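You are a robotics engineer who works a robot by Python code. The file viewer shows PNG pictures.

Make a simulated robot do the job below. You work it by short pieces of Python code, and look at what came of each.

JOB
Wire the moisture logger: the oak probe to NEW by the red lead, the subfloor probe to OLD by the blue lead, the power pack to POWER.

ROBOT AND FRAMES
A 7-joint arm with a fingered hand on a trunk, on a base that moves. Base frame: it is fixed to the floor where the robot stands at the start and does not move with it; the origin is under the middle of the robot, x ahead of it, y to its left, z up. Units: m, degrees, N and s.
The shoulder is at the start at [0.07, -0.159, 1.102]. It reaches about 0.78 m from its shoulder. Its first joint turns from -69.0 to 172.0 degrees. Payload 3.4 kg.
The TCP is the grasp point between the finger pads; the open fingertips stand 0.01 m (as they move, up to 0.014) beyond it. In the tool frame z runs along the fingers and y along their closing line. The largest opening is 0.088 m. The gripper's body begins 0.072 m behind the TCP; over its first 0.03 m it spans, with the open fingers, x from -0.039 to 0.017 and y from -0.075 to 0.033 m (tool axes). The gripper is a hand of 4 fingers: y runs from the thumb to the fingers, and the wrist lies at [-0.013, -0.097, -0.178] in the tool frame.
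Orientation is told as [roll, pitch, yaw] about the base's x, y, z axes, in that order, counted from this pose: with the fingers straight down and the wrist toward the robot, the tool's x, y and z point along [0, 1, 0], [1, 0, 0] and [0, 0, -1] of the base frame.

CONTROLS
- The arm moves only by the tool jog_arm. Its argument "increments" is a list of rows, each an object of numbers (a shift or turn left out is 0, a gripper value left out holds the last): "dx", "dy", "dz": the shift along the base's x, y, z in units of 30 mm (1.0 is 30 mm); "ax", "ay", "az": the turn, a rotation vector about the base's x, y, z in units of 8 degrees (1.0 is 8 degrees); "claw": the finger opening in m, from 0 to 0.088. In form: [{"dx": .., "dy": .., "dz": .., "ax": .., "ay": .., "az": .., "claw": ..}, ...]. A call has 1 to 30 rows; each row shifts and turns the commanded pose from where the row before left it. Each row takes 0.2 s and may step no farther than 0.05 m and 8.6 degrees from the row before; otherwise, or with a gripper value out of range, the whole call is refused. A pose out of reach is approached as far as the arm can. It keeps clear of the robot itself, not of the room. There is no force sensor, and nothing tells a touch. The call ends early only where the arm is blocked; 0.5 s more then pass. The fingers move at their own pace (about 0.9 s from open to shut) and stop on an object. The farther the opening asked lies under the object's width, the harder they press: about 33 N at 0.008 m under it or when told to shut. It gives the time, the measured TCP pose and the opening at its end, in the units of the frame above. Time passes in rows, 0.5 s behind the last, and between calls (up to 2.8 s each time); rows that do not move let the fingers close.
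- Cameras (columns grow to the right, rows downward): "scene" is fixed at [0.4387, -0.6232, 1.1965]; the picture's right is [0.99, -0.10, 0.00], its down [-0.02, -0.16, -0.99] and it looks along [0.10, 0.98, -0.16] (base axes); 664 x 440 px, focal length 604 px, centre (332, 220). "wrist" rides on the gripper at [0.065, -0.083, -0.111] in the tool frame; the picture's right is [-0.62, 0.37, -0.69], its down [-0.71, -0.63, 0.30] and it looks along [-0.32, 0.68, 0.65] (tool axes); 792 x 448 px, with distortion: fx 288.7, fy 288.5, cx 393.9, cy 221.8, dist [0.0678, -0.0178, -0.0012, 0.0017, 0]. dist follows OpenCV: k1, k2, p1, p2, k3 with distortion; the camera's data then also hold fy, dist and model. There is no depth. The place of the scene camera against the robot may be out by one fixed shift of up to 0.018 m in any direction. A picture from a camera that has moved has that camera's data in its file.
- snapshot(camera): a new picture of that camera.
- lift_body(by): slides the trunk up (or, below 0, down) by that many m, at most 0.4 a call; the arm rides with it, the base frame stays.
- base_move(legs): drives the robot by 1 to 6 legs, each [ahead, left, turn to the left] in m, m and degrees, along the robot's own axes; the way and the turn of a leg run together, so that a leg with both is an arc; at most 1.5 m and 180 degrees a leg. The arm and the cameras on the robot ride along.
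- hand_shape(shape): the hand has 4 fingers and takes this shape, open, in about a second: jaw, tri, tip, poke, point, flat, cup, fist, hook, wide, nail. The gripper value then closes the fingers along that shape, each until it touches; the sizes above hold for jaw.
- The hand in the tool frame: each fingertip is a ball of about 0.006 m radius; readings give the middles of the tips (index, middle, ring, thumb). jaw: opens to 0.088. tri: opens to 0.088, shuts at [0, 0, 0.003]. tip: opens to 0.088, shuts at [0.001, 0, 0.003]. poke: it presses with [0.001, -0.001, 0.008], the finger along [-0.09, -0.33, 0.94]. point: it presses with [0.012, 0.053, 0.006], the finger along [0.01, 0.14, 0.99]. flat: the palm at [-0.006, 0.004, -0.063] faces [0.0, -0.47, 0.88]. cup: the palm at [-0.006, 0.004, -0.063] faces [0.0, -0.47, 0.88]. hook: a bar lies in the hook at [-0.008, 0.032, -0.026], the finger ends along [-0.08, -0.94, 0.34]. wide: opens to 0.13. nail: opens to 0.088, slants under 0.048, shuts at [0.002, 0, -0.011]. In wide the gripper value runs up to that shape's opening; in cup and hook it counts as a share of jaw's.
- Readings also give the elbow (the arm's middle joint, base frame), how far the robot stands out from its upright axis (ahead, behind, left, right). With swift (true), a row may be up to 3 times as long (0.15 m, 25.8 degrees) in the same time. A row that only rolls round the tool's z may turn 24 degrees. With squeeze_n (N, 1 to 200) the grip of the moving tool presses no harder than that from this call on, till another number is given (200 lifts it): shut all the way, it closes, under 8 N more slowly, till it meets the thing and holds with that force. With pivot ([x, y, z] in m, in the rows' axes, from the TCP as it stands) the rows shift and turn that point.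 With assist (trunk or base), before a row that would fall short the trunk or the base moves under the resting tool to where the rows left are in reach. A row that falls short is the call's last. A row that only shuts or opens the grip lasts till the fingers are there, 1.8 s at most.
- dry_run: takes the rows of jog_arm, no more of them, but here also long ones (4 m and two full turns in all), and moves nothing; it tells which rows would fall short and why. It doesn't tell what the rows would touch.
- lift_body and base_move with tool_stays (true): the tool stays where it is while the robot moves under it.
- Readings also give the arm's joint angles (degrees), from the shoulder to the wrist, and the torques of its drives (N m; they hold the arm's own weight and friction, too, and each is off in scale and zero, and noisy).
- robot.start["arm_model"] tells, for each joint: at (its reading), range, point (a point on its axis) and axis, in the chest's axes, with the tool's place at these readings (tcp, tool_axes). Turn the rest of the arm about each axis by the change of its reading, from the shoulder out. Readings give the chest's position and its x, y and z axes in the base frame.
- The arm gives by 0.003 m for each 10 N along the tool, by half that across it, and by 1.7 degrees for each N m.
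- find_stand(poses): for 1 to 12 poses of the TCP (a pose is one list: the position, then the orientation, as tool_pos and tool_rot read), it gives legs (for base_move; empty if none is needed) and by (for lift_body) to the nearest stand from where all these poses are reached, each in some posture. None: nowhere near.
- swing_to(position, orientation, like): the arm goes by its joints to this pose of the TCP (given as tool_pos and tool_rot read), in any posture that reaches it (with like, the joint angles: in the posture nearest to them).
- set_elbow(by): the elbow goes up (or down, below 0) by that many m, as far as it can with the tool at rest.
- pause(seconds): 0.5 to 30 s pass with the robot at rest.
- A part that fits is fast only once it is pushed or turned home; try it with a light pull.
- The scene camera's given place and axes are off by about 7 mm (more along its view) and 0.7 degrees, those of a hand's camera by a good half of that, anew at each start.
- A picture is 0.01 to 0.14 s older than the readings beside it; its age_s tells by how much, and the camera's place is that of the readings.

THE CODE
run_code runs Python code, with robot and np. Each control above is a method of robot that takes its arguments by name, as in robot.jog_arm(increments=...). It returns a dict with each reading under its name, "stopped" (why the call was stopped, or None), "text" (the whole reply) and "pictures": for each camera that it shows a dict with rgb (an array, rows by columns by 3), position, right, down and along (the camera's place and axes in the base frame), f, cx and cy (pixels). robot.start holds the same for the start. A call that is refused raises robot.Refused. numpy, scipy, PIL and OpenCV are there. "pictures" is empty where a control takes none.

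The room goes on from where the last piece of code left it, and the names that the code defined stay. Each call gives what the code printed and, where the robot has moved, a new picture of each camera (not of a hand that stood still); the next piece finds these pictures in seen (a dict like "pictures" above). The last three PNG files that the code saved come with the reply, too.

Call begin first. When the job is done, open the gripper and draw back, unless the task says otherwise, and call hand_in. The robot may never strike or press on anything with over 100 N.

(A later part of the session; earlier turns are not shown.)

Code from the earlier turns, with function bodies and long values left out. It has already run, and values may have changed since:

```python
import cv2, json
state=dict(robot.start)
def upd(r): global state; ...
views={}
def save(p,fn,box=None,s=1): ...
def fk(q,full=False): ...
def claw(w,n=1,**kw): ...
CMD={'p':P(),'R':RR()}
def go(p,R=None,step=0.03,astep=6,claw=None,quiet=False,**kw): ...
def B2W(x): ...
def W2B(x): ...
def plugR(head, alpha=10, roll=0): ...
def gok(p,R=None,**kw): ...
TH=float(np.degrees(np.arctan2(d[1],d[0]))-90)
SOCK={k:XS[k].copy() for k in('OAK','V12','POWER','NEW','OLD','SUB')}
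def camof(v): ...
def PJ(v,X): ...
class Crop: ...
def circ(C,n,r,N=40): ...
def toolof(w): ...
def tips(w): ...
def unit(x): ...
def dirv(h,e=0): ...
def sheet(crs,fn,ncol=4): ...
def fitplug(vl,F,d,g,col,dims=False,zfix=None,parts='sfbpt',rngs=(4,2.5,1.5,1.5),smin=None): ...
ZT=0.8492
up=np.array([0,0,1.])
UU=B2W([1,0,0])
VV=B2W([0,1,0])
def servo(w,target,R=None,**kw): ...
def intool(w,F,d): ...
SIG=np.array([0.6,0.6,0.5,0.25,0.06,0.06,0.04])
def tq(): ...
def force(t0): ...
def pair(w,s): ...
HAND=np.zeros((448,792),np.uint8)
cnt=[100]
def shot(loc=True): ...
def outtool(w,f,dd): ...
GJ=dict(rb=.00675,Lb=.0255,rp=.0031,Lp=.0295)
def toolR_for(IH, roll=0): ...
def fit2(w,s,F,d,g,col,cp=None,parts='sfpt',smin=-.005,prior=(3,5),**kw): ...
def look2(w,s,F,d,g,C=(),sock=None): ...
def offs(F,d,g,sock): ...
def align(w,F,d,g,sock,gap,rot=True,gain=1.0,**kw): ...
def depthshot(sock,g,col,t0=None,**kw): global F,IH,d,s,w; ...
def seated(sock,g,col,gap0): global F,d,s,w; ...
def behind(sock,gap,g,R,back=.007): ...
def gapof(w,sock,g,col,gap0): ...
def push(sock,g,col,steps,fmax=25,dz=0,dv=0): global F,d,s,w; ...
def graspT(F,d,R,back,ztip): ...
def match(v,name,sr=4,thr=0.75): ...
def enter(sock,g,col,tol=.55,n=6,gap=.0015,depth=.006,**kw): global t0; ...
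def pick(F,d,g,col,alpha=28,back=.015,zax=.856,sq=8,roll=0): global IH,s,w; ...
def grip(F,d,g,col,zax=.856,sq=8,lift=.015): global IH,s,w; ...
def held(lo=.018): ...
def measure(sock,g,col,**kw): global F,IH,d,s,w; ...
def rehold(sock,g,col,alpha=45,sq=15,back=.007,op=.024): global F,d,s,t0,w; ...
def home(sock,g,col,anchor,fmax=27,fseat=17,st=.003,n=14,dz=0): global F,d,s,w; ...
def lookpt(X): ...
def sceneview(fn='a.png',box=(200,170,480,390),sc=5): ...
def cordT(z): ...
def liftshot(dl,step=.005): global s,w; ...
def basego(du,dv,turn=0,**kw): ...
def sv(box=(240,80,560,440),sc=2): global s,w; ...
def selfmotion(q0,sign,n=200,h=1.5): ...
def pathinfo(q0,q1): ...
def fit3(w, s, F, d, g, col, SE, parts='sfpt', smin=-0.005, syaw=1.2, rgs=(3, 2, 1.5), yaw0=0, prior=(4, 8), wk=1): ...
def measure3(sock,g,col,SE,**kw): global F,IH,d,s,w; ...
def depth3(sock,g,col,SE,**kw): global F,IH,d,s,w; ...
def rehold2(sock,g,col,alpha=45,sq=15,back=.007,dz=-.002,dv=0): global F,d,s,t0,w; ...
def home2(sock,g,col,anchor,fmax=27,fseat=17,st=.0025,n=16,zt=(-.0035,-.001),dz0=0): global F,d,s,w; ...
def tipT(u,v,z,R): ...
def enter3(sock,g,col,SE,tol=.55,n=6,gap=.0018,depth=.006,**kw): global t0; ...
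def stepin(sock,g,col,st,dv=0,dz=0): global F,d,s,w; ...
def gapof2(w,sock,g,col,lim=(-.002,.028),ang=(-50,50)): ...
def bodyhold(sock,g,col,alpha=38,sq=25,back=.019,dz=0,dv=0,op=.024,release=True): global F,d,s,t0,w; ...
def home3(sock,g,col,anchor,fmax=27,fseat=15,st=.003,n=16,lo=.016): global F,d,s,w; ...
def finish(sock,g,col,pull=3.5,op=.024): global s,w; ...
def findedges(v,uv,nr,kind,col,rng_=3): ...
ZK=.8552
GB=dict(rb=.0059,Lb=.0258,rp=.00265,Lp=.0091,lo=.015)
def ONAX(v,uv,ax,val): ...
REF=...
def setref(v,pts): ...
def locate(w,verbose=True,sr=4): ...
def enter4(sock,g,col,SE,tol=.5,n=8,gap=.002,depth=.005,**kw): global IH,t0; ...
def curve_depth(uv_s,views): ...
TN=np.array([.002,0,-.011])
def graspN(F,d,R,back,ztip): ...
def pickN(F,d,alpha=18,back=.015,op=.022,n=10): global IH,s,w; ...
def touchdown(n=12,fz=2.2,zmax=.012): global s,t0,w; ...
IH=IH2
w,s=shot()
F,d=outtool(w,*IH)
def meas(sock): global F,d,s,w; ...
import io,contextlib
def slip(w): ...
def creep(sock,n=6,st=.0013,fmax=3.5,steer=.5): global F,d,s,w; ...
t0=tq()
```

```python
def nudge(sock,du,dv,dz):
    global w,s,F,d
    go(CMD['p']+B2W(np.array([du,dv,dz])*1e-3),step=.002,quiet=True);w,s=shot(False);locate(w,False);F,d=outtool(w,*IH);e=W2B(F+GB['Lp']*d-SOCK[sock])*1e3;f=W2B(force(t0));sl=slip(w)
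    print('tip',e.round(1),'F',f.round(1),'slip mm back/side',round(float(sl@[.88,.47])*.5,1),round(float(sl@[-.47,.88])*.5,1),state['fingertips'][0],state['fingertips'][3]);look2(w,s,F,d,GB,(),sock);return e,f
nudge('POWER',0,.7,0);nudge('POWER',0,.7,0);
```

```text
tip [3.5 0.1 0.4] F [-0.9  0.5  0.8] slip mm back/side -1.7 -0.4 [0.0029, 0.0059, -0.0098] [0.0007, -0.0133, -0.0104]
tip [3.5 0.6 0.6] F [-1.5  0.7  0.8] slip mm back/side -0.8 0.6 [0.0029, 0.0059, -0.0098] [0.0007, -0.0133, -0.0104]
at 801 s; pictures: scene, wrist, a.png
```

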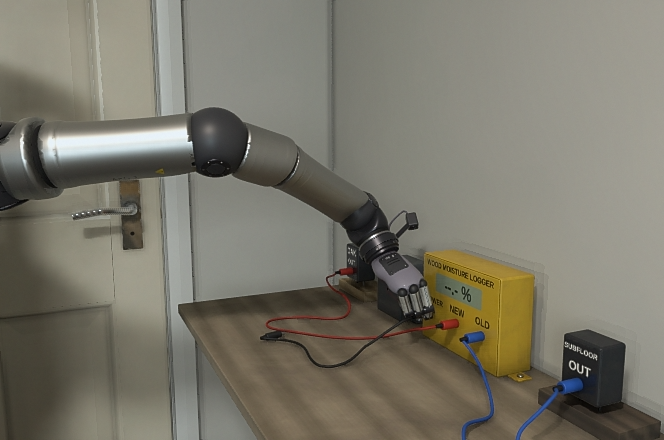

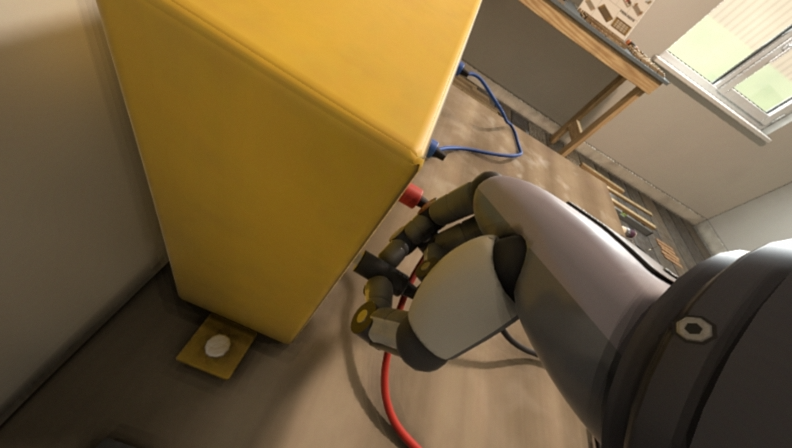

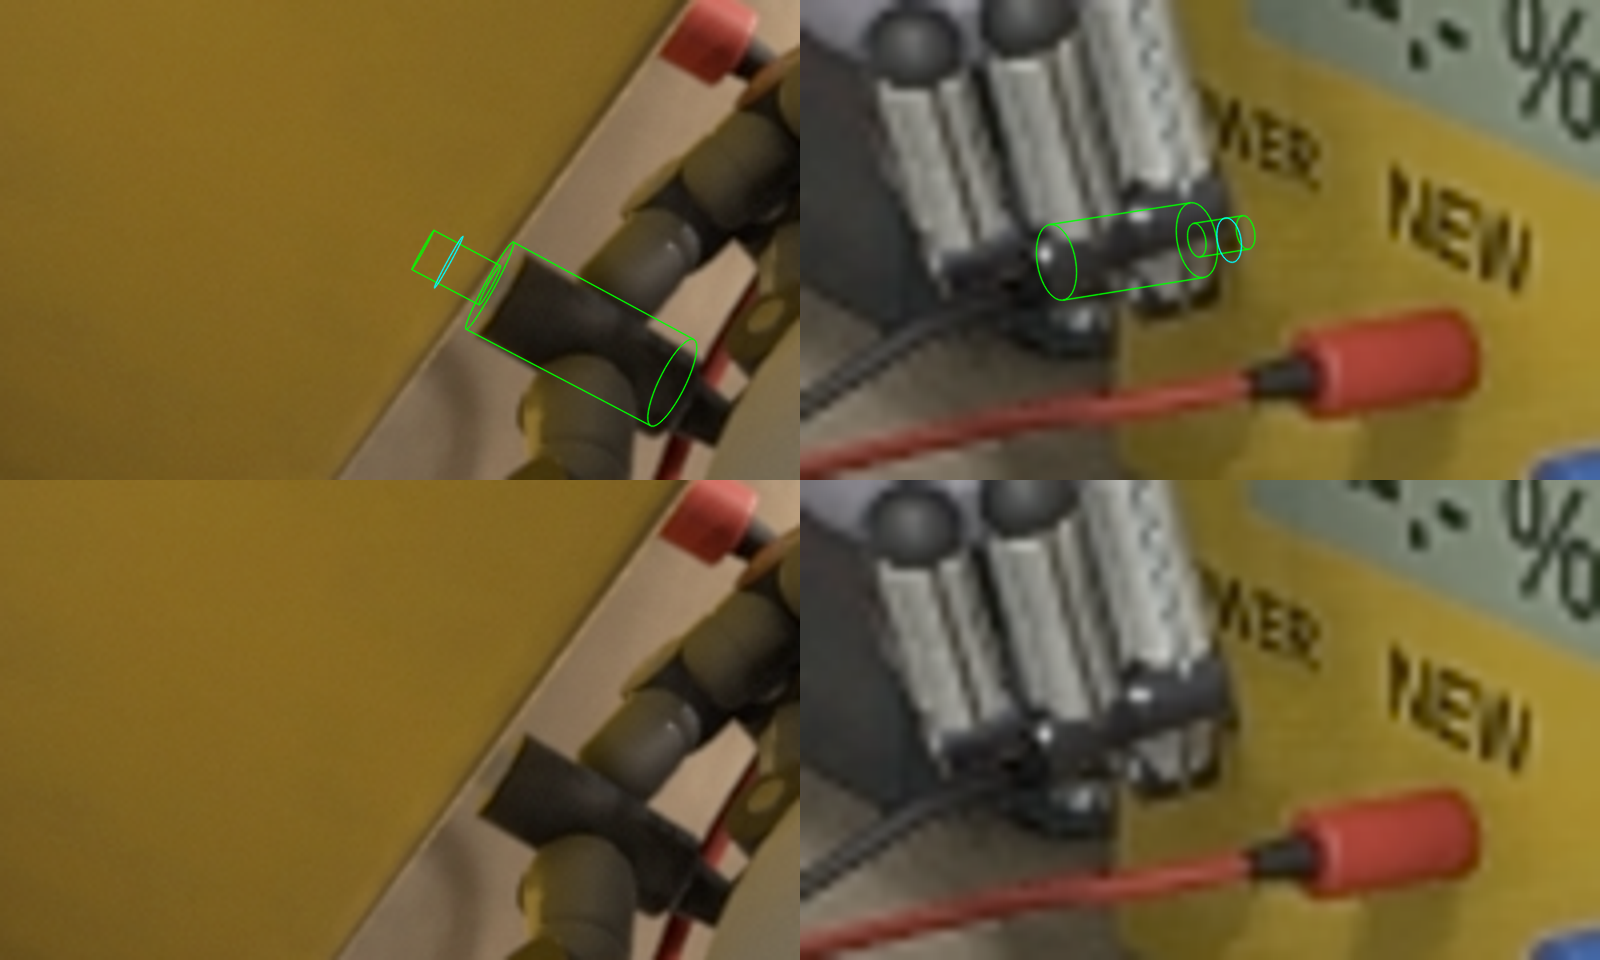

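```python
def zoomw(w,sock,gap=None):
    a=Crop(w,PJ(w,SOCK[sock]-.016*UU)[0],(50,36),8,1.8)
    a.line(np.array([SOCK[sock]+.004*UU,SOCK[sock]-.05*UU]),(0,255,255),False);a.line(circ(SOCK[sock],UU,.003),(0,255,255),True)
    for k in (5,10): a.line(circ(SOCK[sock]-k*1e-3*UU,UU,.0059),(255,0,255),True)
    return a
n=cnt[0];sheet([zoomw(views['w%d'%i],'POWER') for i in range(n-5,n+1)],'a.png',2)
sheet([Crop(views['Sw%d'%i],PJ(views['Sw%d'%i],SOCK['POWER']-.03*UU)[0],(40,24),10,1.6) for i in range(n-5,n+1)],'b.png',2)
```

```text
at 801 s; pictures: a.png, b.png
```

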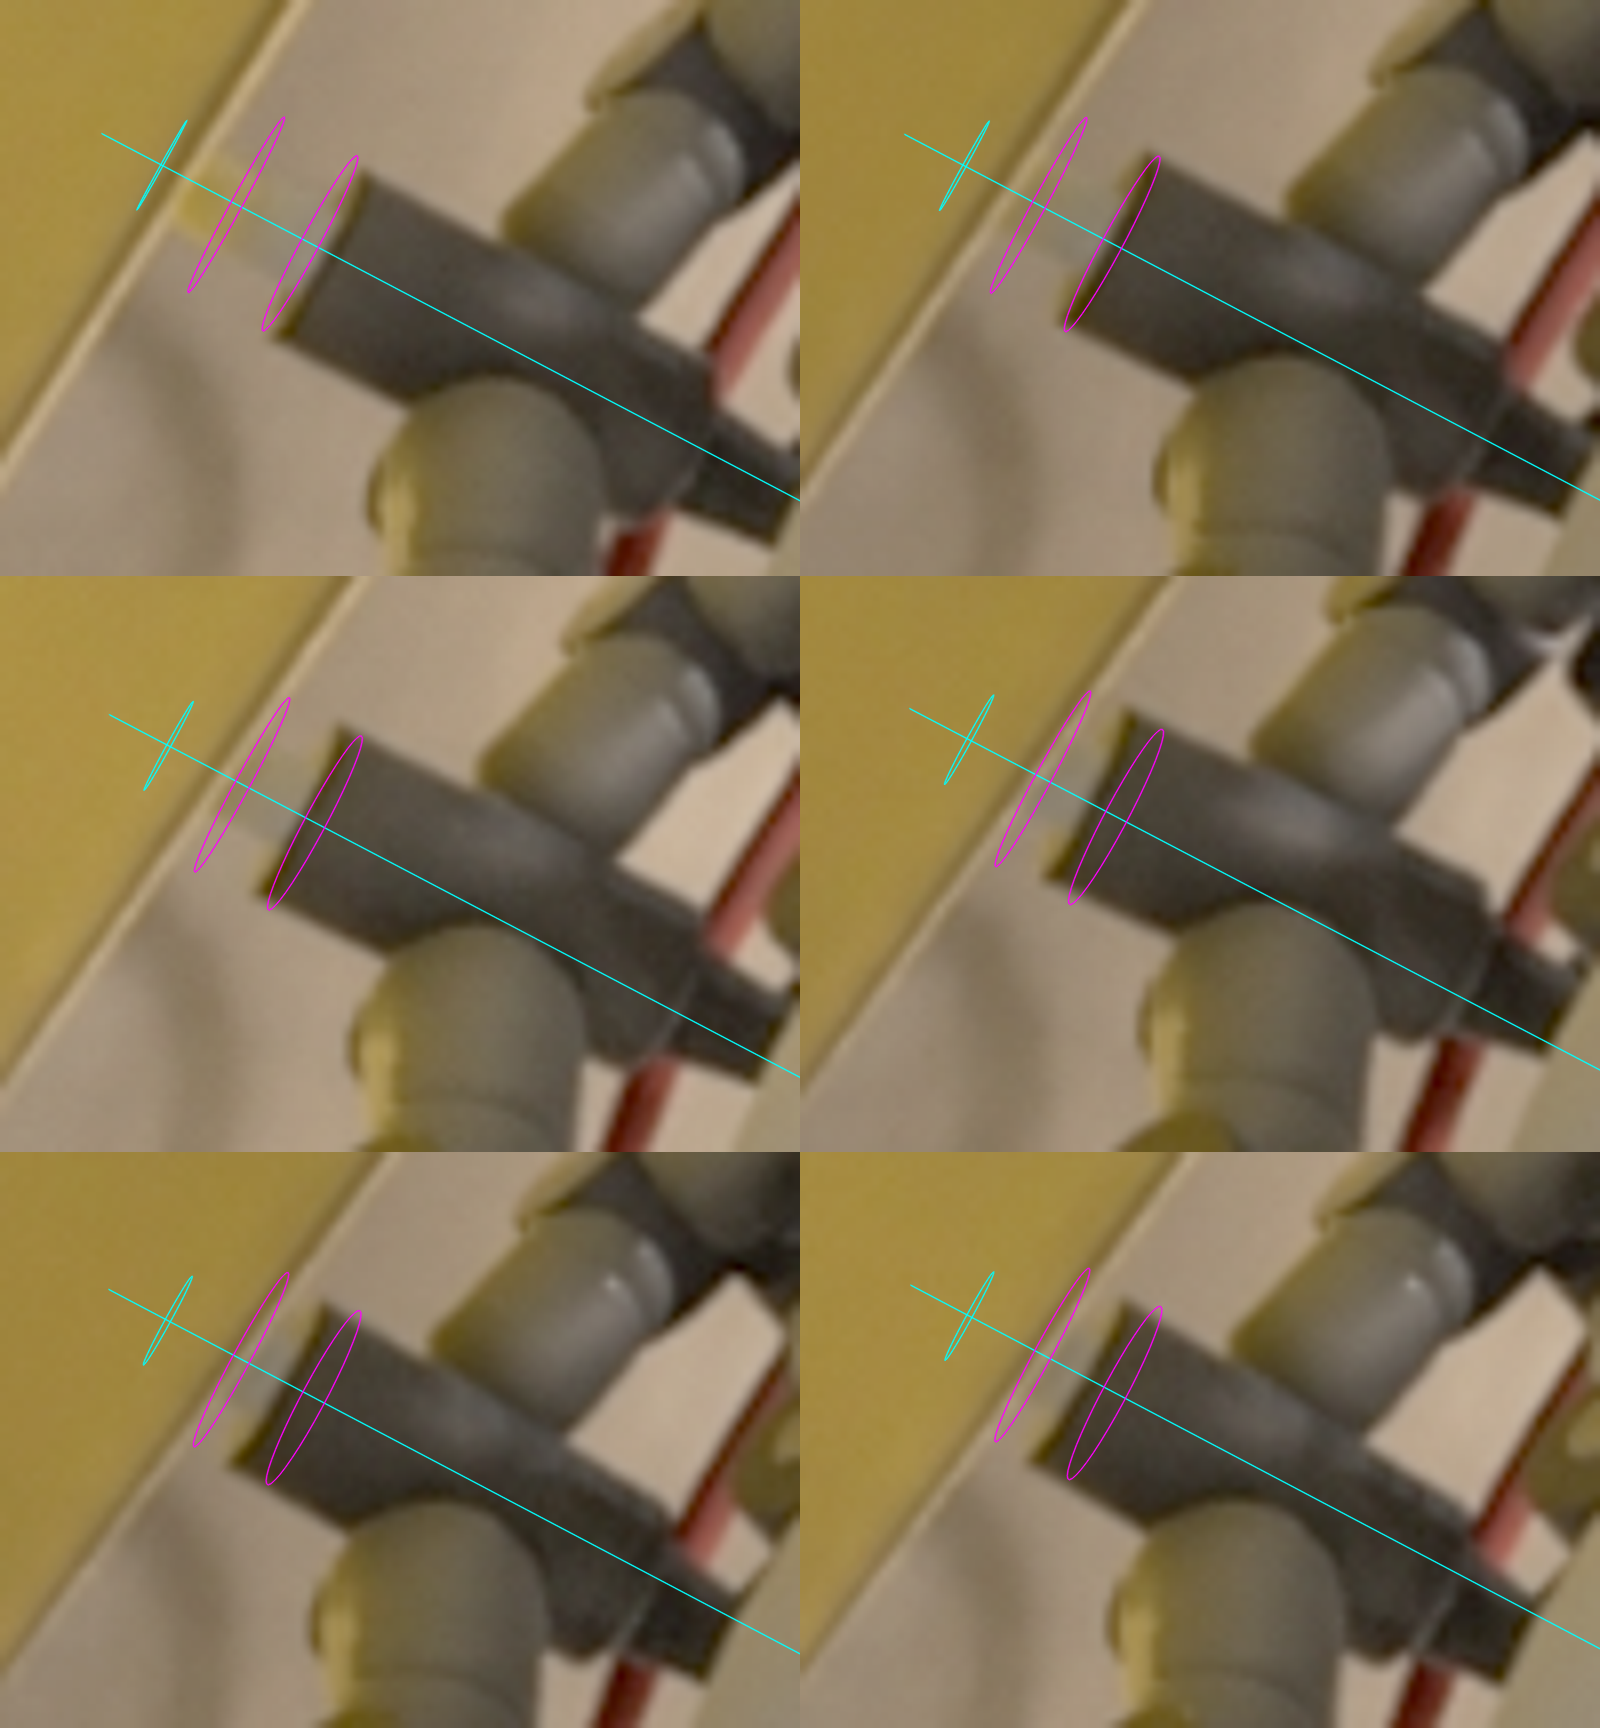

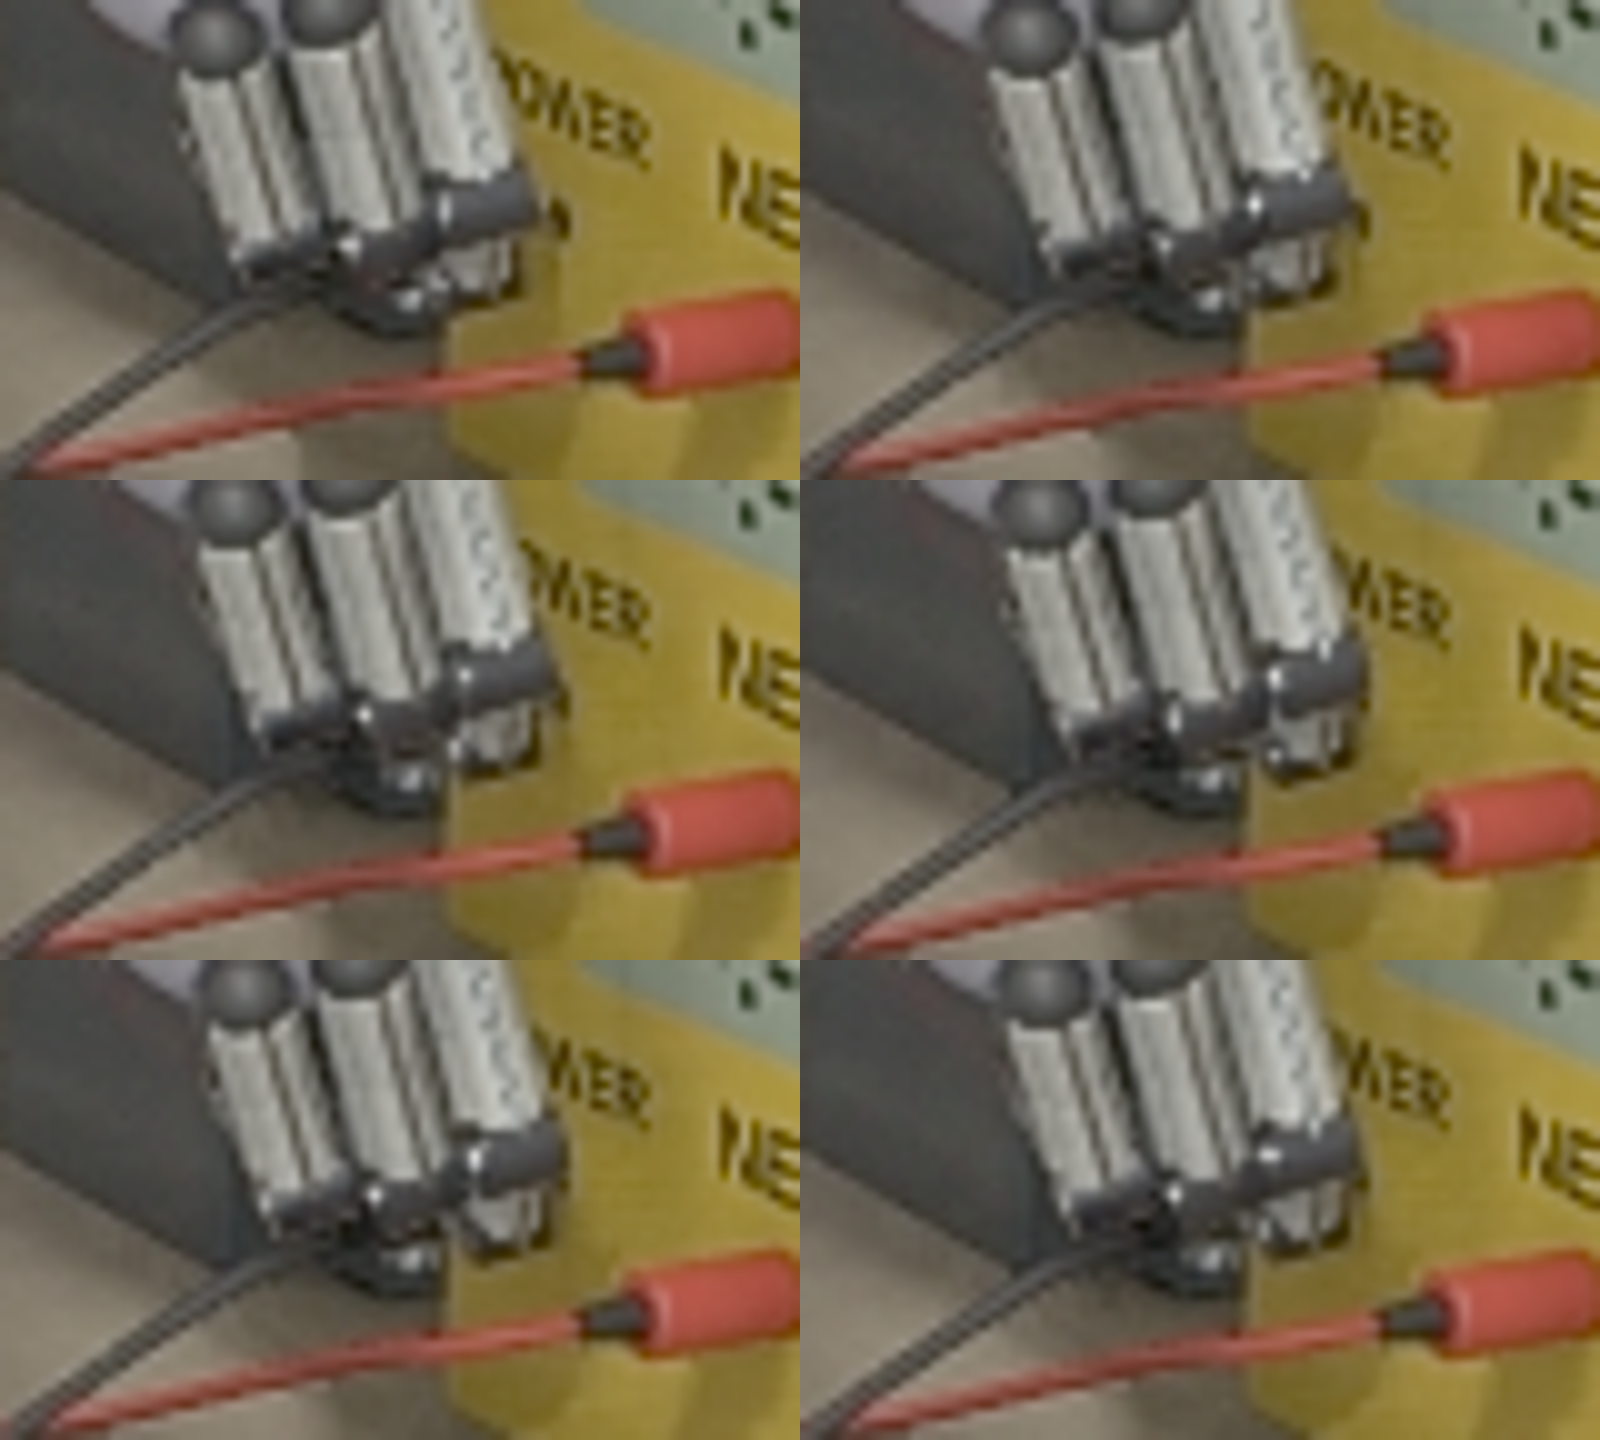

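```python
def rect(v,X,h=.008,res=.00005):
    a=np.arange(-h,h,res);A,B=np.meshgrid(-a,-a);Q=X+A[...,None]*VV+B[...,None]*up;uv=PJ(v,Q.reshape(-1,3)).reshape(A.shape+(2,))-.5
    im=cv2.remap(v['rgb'],uv[...,0].astype(np.float32),uv[...,1].astype(np.float32),cv2.INTER_CUBIC);c=len(a)//2
    for r in(2,3,4): 
        for t in np.arange(0,360,30): cv2.circle(im,(int(c+r*1e-3/res*np.cos(np.radians(t))),int(c+r*1e-3/res*np.sin(np.radians(t)))),1,(0,255,255),-1)
    return im
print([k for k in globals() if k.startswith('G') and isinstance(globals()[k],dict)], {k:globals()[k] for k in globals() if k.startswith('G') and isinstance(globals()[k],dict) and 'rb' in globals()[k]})
out=[]
for sk in['POWER','V12','NEW','OLD']:
    c=[]
    for i,(k,v) in enumerate(views.items()):
        if v['cam']!='wrist': continue
        cc,Rc=camof(v);D=SOCK[sk]-cc;q=PJ(v,SOCK[sk])[0]
        if (D@Rc)[2]>.03 and 10<q[0]<780 and 10<q[1]<438 and not HAND[int(q[1]),int(q[0])]:
            im=v['rgb'][int(q[1])-3:int(q[1])+4,int(q[0])-3:int(q[0])+4]
            if sk in('NEW','OLD') and i>150: continue
            c.append((unit(D)@UU/(D@D),k))
    c.sort(reverse=True);print(sk,[(round(a),k) for a,k in c[:4]])
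    out+=[rect(views[k],SOCK[sk]) for a,k in c[:4]]
sheet(out,'a.png',4)
```

```text
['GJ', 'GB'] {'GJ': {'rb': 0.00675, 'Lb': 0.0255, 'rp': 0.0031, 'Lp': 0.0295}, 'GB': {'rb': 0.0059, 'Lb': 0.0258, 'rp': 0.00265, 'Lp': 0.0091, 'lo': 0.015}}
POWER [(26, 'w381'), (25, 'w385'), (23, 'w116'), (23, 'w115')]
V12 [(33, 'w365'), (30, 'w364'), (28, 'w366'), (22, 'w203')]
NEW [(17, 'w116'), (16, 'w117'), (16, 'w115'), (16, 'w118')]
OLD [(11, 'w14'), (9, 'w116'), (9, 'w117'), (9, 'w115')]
at 801 s; pictures: a.png
```

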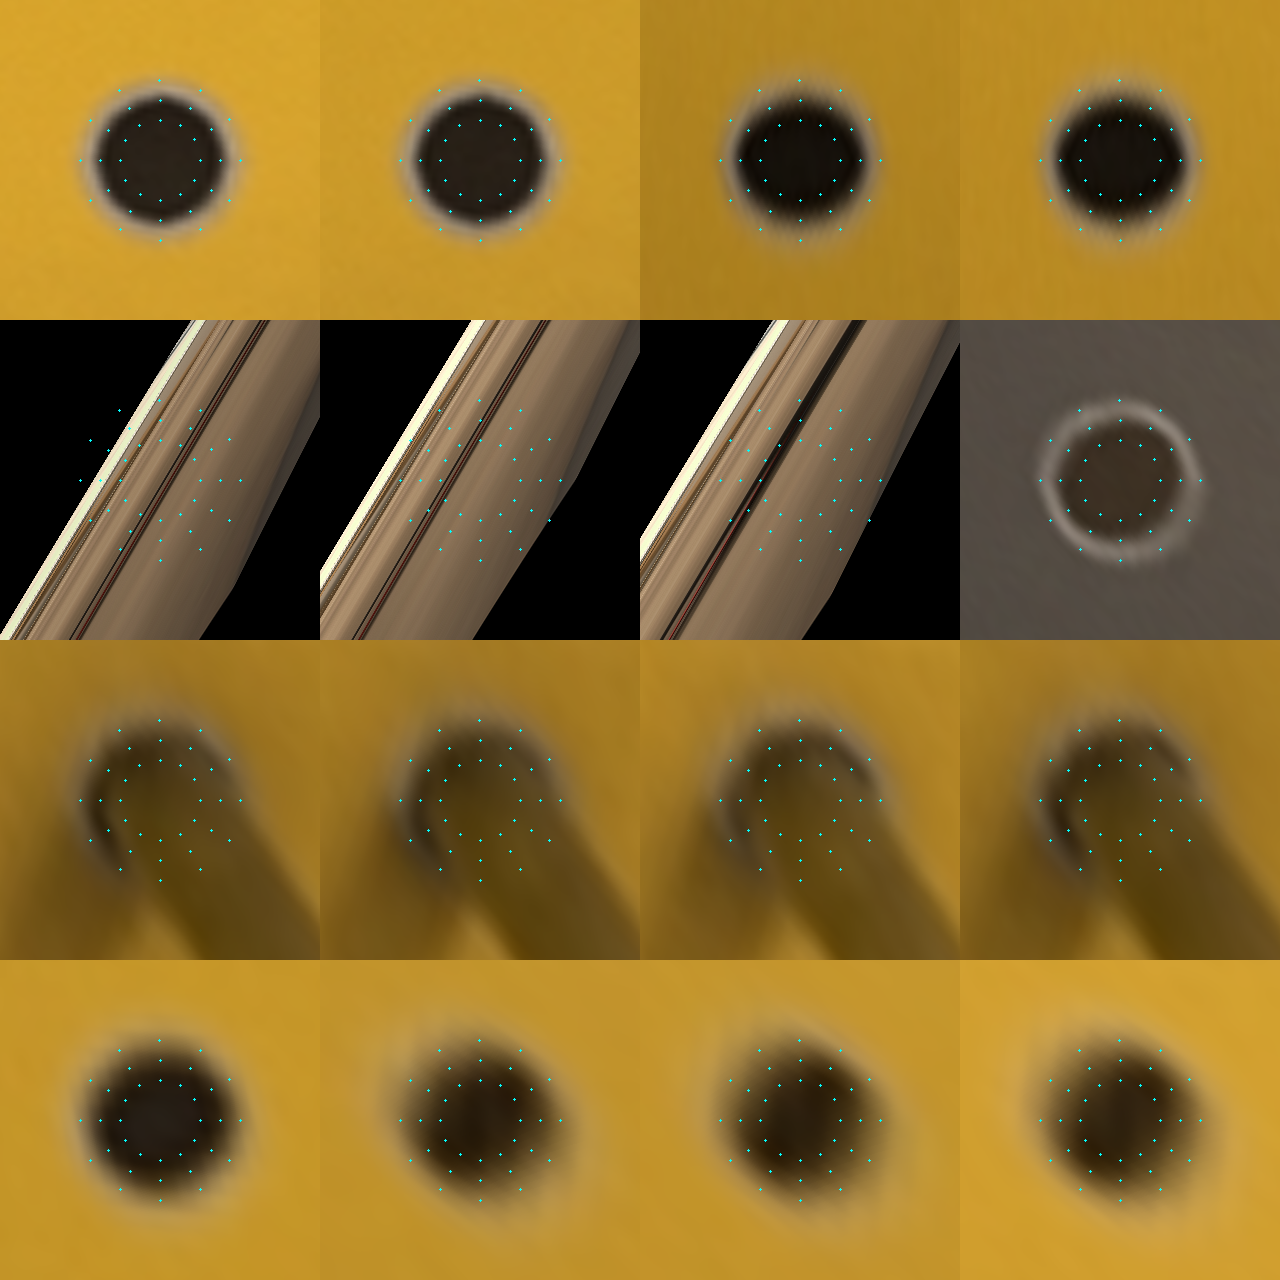

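```python
def forcev(v,v0):
    st=v['state'];pp,Rr,pts,ax=fk(st['joint angles'],True);C=np.array(st['chest axes']).T;J=np.cross(ax,pp-pts)@C.T
    return W2B(np.linalg.lstsq(J/SIG[:,None],-(np.array(st['joint torques'])-np.array(v0['state']['joint torques']))/SIG,rcond=None)[0])
prev=None
for i in range(1,cnt[0]+1):
    v=views.get('w%d'%i)
    if v is None: continue
    p=W2B(v['tool_pos'])
    for sk,g,col in[('NEW',GJ,'red'),('OAK',GJ,'red'),('OLD',GJ,'blue'),('SUB',GJ,'blue'),('POWER',GB,'black')]:
        S=W2B(SOCK[sk])
        if abs(p[1]-S[1])<.008 and abs(p[2]-S[2])<.014 and p[0]>.668:
            if prev is None or prev[0]!=sk: prev=(sk,v);print('---',sk)
            if sk in('OLD','OAK','POWER'): print(i,'tcp u %.1f'%((p[0]-S[0])*1e3),'gap %.1f'%(gapof2(v,sk,g,col)*1e3),forcev(v,prev[1]).round(1),v['state']['grip_width'])
```

```text
--- NEW
--- OAK
140 tcp u -43.7 gap -1.2 [0. 0. 0.] 0.0104
141 tcp u -43.5 gap -1.0 [ 0.2 -0.   0.1] 0.0086
142 tcp u -42.8 gap 27.8 [ 0.4 -0.5 -1.1] 0.0089
143 tcp u -44.9 gap -1.2 [ 0.2  0.2 -0.1] 0.0007
144 tcp u -42.9 gap -1.0 [0.2 0.1 0.3] 0.0
145 tcp u -35.2 gap 2.5 [ 0.4  0.  -1. ] 0.0
152 tcp u -50.2 gap 1.3 [ 0.1 -0.6 -1.4] 0.0085
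153 tcp u -48.2 gap 2.5 [ 0.  -0.1  0.2] 0.0085
154 tcp u -46.8 gap 2.5 [-0.4 -0.  -0.3] 0.0085
155 tcp u -48.2 gap 3.0 [ 0.6  0.1 -1.6] 0.0085
156 tcp u -39.8 gap 23.0 [-0.4 -0.2 -0.2] 0.0085
157 tcp u -34.1 gap 19.8 [-2.4 -0.2  0. ] 0.0086
158 tcp u -28.1 gap 15.3 [-3.7 -0.4 -0.3] 0.0085
159 tcp u -29.2 gap 15.0 [ 0.3  0.1 -0.6] 0.0242
162 tcp u -51.5 gap 15.3 [ 1.3 -0.2 -1.5] 0.0242
163 tcp u -50.3 gap 15.0 [ 0.3 -1.3 -2.3] 0.0
164 tcp u -48.8 gap 13.0 [-3.  -1.4 -0.6] 0.0
165 tcp u -46.7 gap 12.5 [-6.1 -0.4 -0.6] 0.0
166 tcp u -46.0 gap 11.8 [-8.1 -0.7 -0.4] 0.0
167 tcp u -44.9 gap 10.8 [-10.7  -0.5   1.1] 0.0
168 tcp u -42.6 gap 10.0 [-12.4  -1.    1.6] 0.0
169 tcp u -38.9 gap 7.0 [-14.   -1.1   2.4] 0.0
170 tcp u -34.8 gap 2.8 [-13.2  -1.4   2.7] 0.0
171 tcp u -31.6 gap -0.2 [-12.8  -1.8   2.5] 0.0
172 tcp u -31.1 gap -0.8 [-15.9  -0.9   2.1] 0.0
173 tcp u -30.6 gap -0.8 [-20.8  -0.9   0.7] 0.0
174 tcp u -32.6 gap -0.8 [-2.4  0.9  2.3] 0.0
175 tcp u -32.2 gap -0.5 [4.  0.7 2.1] 0.0
--- SUB
--- OLD
309 tcp u -39.5 gap -0.2 [0. 0. 0.] 0.01
310 tcp u -36.8 gap 4.5 [-0.3  0.2  0.3] 0.01
311 tcp u -34.1 gap 4.5 [ 0.6  0.2 -1. ] 0.01
312 tcp u -36.6 gap 4.8 [-0.1  0.2  0.5] 0.01
313 tcp u -35.6 gap 4.8 [-0.1  0.5  0.3] 0.01
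314 tcp u -35.7 gap 4.8 [ 1.   0.2 -1. ] 0.01
315 tcp u -27.0 gap 22.8 [-0.3  0.5  0.3] 0.01
316 tcp u -25.2 gap 20.2 [-0.6  0.1 -1.4] 0.01
317 tcp u -19.4 gap 18.3 [-5.   0.5  0.4] 0.0088
318 tcp u -22.0 gap 18.3 [-0.2  0.6 -0.1] 0.0237
319 tcp u -39.8 gap 18.5 [ 1.2 -0.9 -2.1] 0.0237
320 tcp u -38.6 gap 18.5 [ 0.3 -0.1 -0.5] 0.0237
321 tcp u -38.6 gap 18.5 [ 1.2 -0.7 -1.5] 0.0082
322 tcp u -38.1 gap 18.3 [-3.6 -0.7 -0.7] 0.0081
323 tcp u -35.0 gap 15.3 [-3.6 -0.4  0.1] 0.0081
324 tcp u -30.4 gap 13.0 [-5.   0.3 -0.4] 0.0081
325 tcp u -31.6 gap 11.5 [-7.8 -0.4 -0.7] 0.0082
326 tcp u -29.3 gap 10.5 [-11.7   0.2  -1.2] 0.0082
327 tcp u -24.3 gap 5.2 [-9.8  0.6 -1. ] 0.0082
328 tcp u -21.3 gap 2.0 [-9.2 -0.1 -0.8] 0.008
329 tcp u -19.0 gap 0.3 [-10.4   0.6  -0.6] 0.008
330 tcp u -18.5 gap 0.3 [-12.9   1.4   0.1] 0.008
331 tcp u -15.8 gap 0.3 [-16.2   2.   -0.2] 0.0083
332 tcp u -17.9 gap 0.5 [-3.5 -0.1 -1.1] 0.0083
333 tcp u -18.6 gap 0.3 [-0.5 -1.2 -1.9] 0.0083
334 tcp u -18.5 gap 0.3 [ 3.  -1.3  1.4] 0.0083
335 tcp u -18.8 gap 0.3 [ 5.3 -0.9 -0.2] 0.0083
336 tcp u -21.0 gap 0.5 [ 0.9 -0.1 -1.7] 0.0245
--- POWER
348 tcp u -34.8 gap 19.5 [0. 0. 0.] 0.0081
349 tcp u -34.8 gap 19.5 [0. 0. 0.] 0.0081
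350 tcp u -26.2 gap 10.8 [-0.5  0.4  0.8] 0.0081
351 tcp u -26.3 gap 11.0 [ 0.8  0.3 -1.4] 0.0081
352 tcp u -25.3 gap 11.5 [ 0.2  0.3 -0.1] 0.0081
353 tcp u -26.8 gap 11.2 [ 1.2 -0.  -1.6] 0.0081
354 tcp u -18.5 gap 3.5 [ 0.2  0.5 -0.2] 0.0
390 tcp u -50.8 gap 0.3 [0.1 0.3 0.4] 0.0048
391 tcp u -38.5 gap 24.5 [-0.2  0.7  0.6] 0.0048
392 tcp u -31.7 gap 18.5 [-0.4  0.9  1. ] 0.0048
393 tcp u -27.0 gap 13.5 [-0.9  1.7  1.6] 0.0048
394 tcp u -23.6 gap 10.8 [-0.4  1.2  1.1] 0.0048
395 tcp u -25.4 gap 11.0 [0.1 1.2 0.3] 0.0048
396 tcp u -23.1 gap 10.5 [-0.6  1.   1.2] 0.0048
397 tcp u -21.8 gap 9.0 [-1.2  1.3  1.2] 0.0048
398 tcp u -21.1 gap 8.2 [-1.9  1.2  0.8] 0.0048
399 tcp u -19.5 gap 7.5 [-4.1  0.8  1. ] 0.0047
400 tcp u -19.4 gap 7.2 [-0.7  1.7  1. ] 0.0038
401 tcp u -19.4 gap 7.2 [-1.3  1.9  1. ] 0.0038
at 801 s; pictures: none, as the robot has not moved
```

```python
for i in range(4): nudge('POWER',-2,0,0)
go(CMD['p']-.02*UU,step=.004,quiet=True);REF0=dict(REF);REF['w']=None;w,s=shot();F,d=outtool(w,*IH);F,d,_=fitplug([w],F,d,GB,'black',parts='sfpt',smin=-.006);intool(w,F,d);look2(w,s,F,d,GB)
```

```text
tip [ 2.3  1.5 -0.7] F [0.4 0.5 0.3] slip mm back/side 1.4 -0.7 [0.0029, 0.0059, -0.0098] [0.0024, -0.0133, -0.0116]
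tip [-0.2  1.1 -0.9] F [-0.3  0.5 -0.2] slip mm back/side 1.3 0.3 [0.0029, 0.0059, -0.0098] [0.0024, -0.0133, -0.0116]
tip [-1.8  2.1  0.2] F [-0.3  0.4 -0.1] slip mm back/side 1.3 0.3 [0.0029, 0.0059, -0.0098] [0.0024, -0.0133, -0.0116]
tip [-4.1  2.3 -0.3] F [ 0.   0.2 -0.4] slip mm back/side 1.3 0.3 [0.0029, 0.0059, -0.0098] [0.0024, -0.0133, -0.0116]
locate n=7 shift [ 0.4 -0.3  0.3] rms px 0.08 sd [0.04 0.09 0.08]
plug F [0.6855 0.0463 0.8955] head(bench) -5.1 elev -3.8 dims  med res 0.28
in tool: F [13.5 -2.6 -1.2] yaw -1.3 alpha 24.7
at 805 s; pictures: scene, wrist, a.png
```

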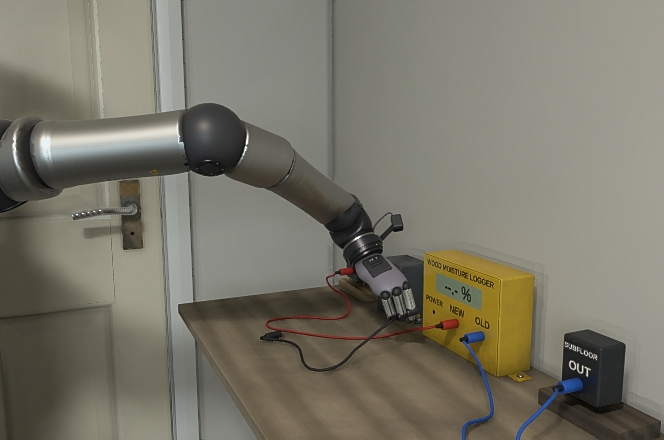

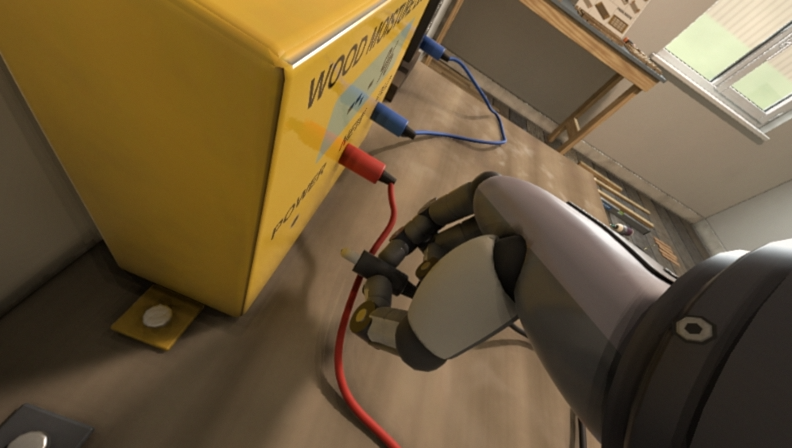

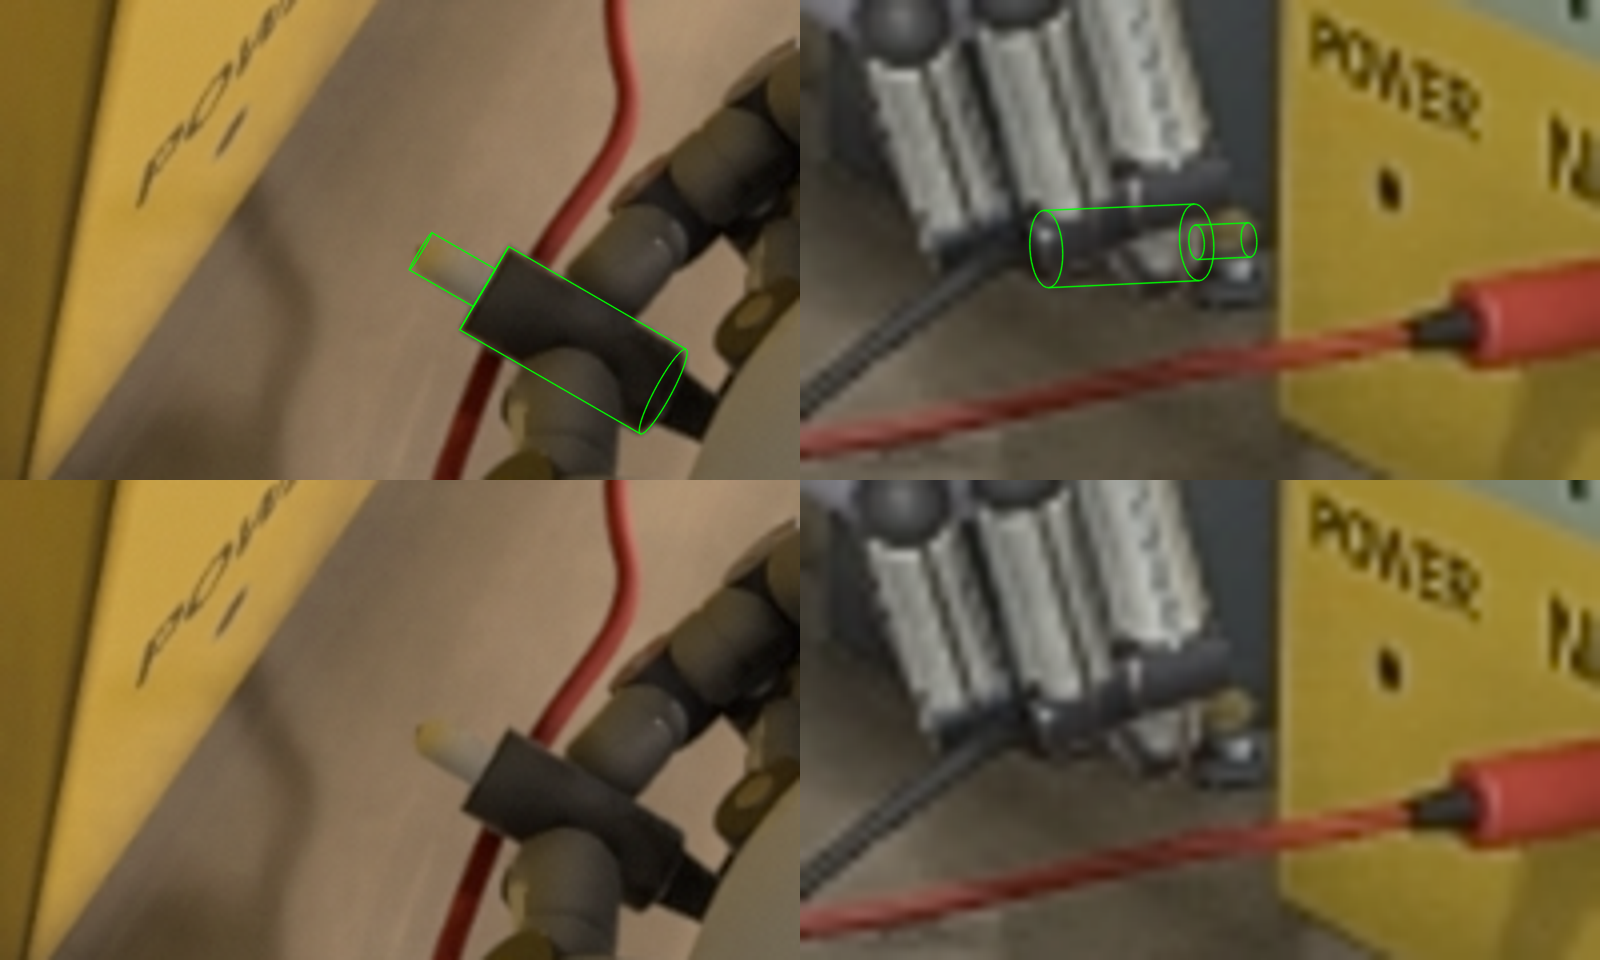

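```python
Rg=plugR(TH,18)
gok(B2W([.605,.04,.89]),Rg,step=.008,astep=3,quiet=True);w,s=shot();servo(w,B2W([.605,.04,ZT+.011])-Rg@TN,Rg,step=.005);w,s=shot()
print(tips(w)[[0,3],2]-ZT,state['fingertips']);ims=[pair(w,s)]
for sq in(18,25):
    upd(robot.jog_arm(increments=[{}]*3,squeeze_n=sq));w,s=shot(False);print(sq,state['grip_width'],state['fingertips']);ims.append(pair(w,s))
sheet(ims,'a.png',1)
```

```text
locate n=5 shift [ 0.2 -0.3 -0.6] rms px 0.03 sd [0.11 0.09 0.15]
  read-cmd mm [ 0.   0.1 -1.5] deg [ 0.5  0.2 -0. ] | fk-cmd [-0.5  0.9 -0.7] [ 0.4  0.2 -0. ] grip 0.0038
locate: no features
[0.0076 0.0092] [[0.0029, 0.0059, -0.0098], [-0.0069, -0.0019, -0.0484], [-0.0212, -0.0029, -0.055], [0.0024, -0.0133, -0.0116]]
18 0.0034 [[0.0029, 0.0059, -0.0098], [-0.0069, -0.0022, -0.0498], [-0.0212, -0.0032, -0.0553], [0.0005, -0.0124, -0.0112]]
25 0.0034 [[0.0029, 0.0059, -0.0098], [-0.0069, -0.0022, -0.0498], [-0.0212, -0.0032, -0.0553], [0.0009, -0.0123, -0.0114]]
at 812 s; pictures: scene, wrist, a.png
```

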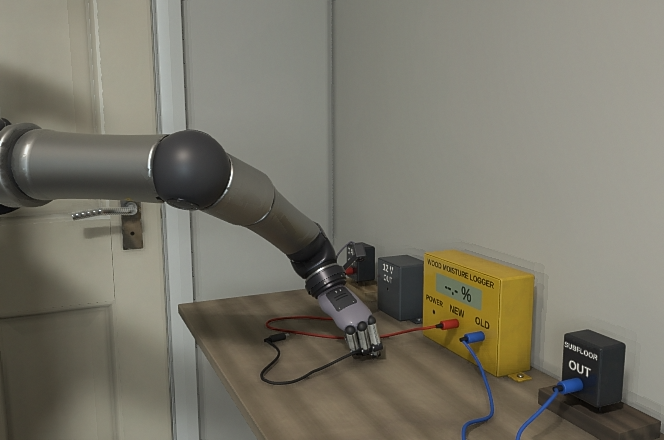

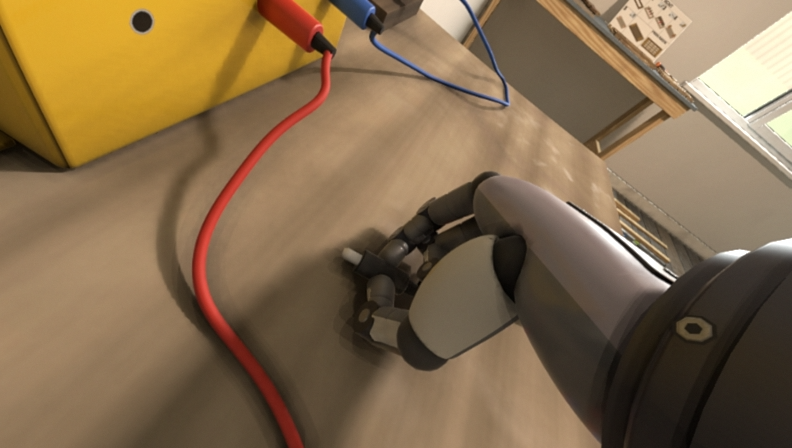

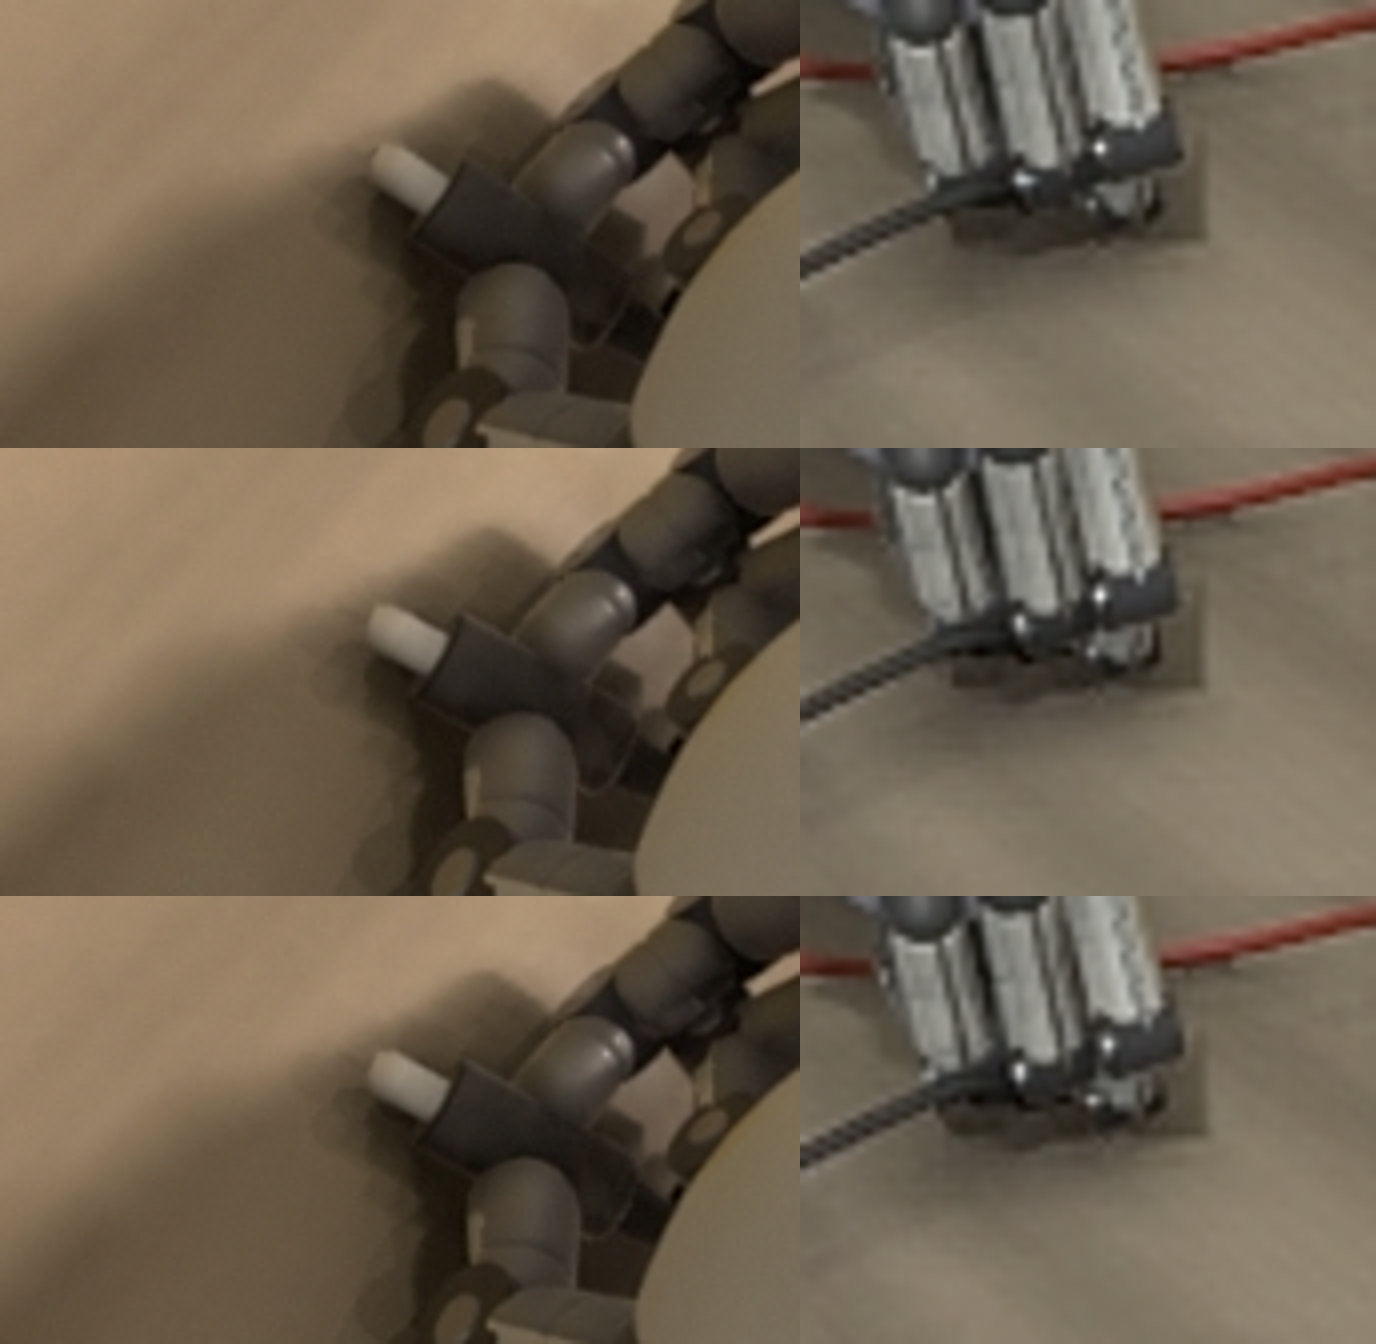

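```python
t0=tq();go(CMD['p']-.001*up,quiet=True);print(W2B(force(t0)).round(1));claw(.022,squeeze_n=8);go(CMD['p']+.022*up,step=.005,quiet=True);w,s=shot()
F=B2W([.618,.042,ZK]);d=dirv(TH+3,0)
c=Crop(w,(370,275),(100,70),6,1.4);save(c.im,'a.png');print(PJ(w,F))
```

```text
[-0.6  0.6 -0.6]
locate n=2 shift [-0.  -0.7  0.3] rms px 0.01 sd [0.21 0.18 0.2 ]
[[343.8537 274.1358]]
at 816 s; pictures: scene, wrist, a.png
```

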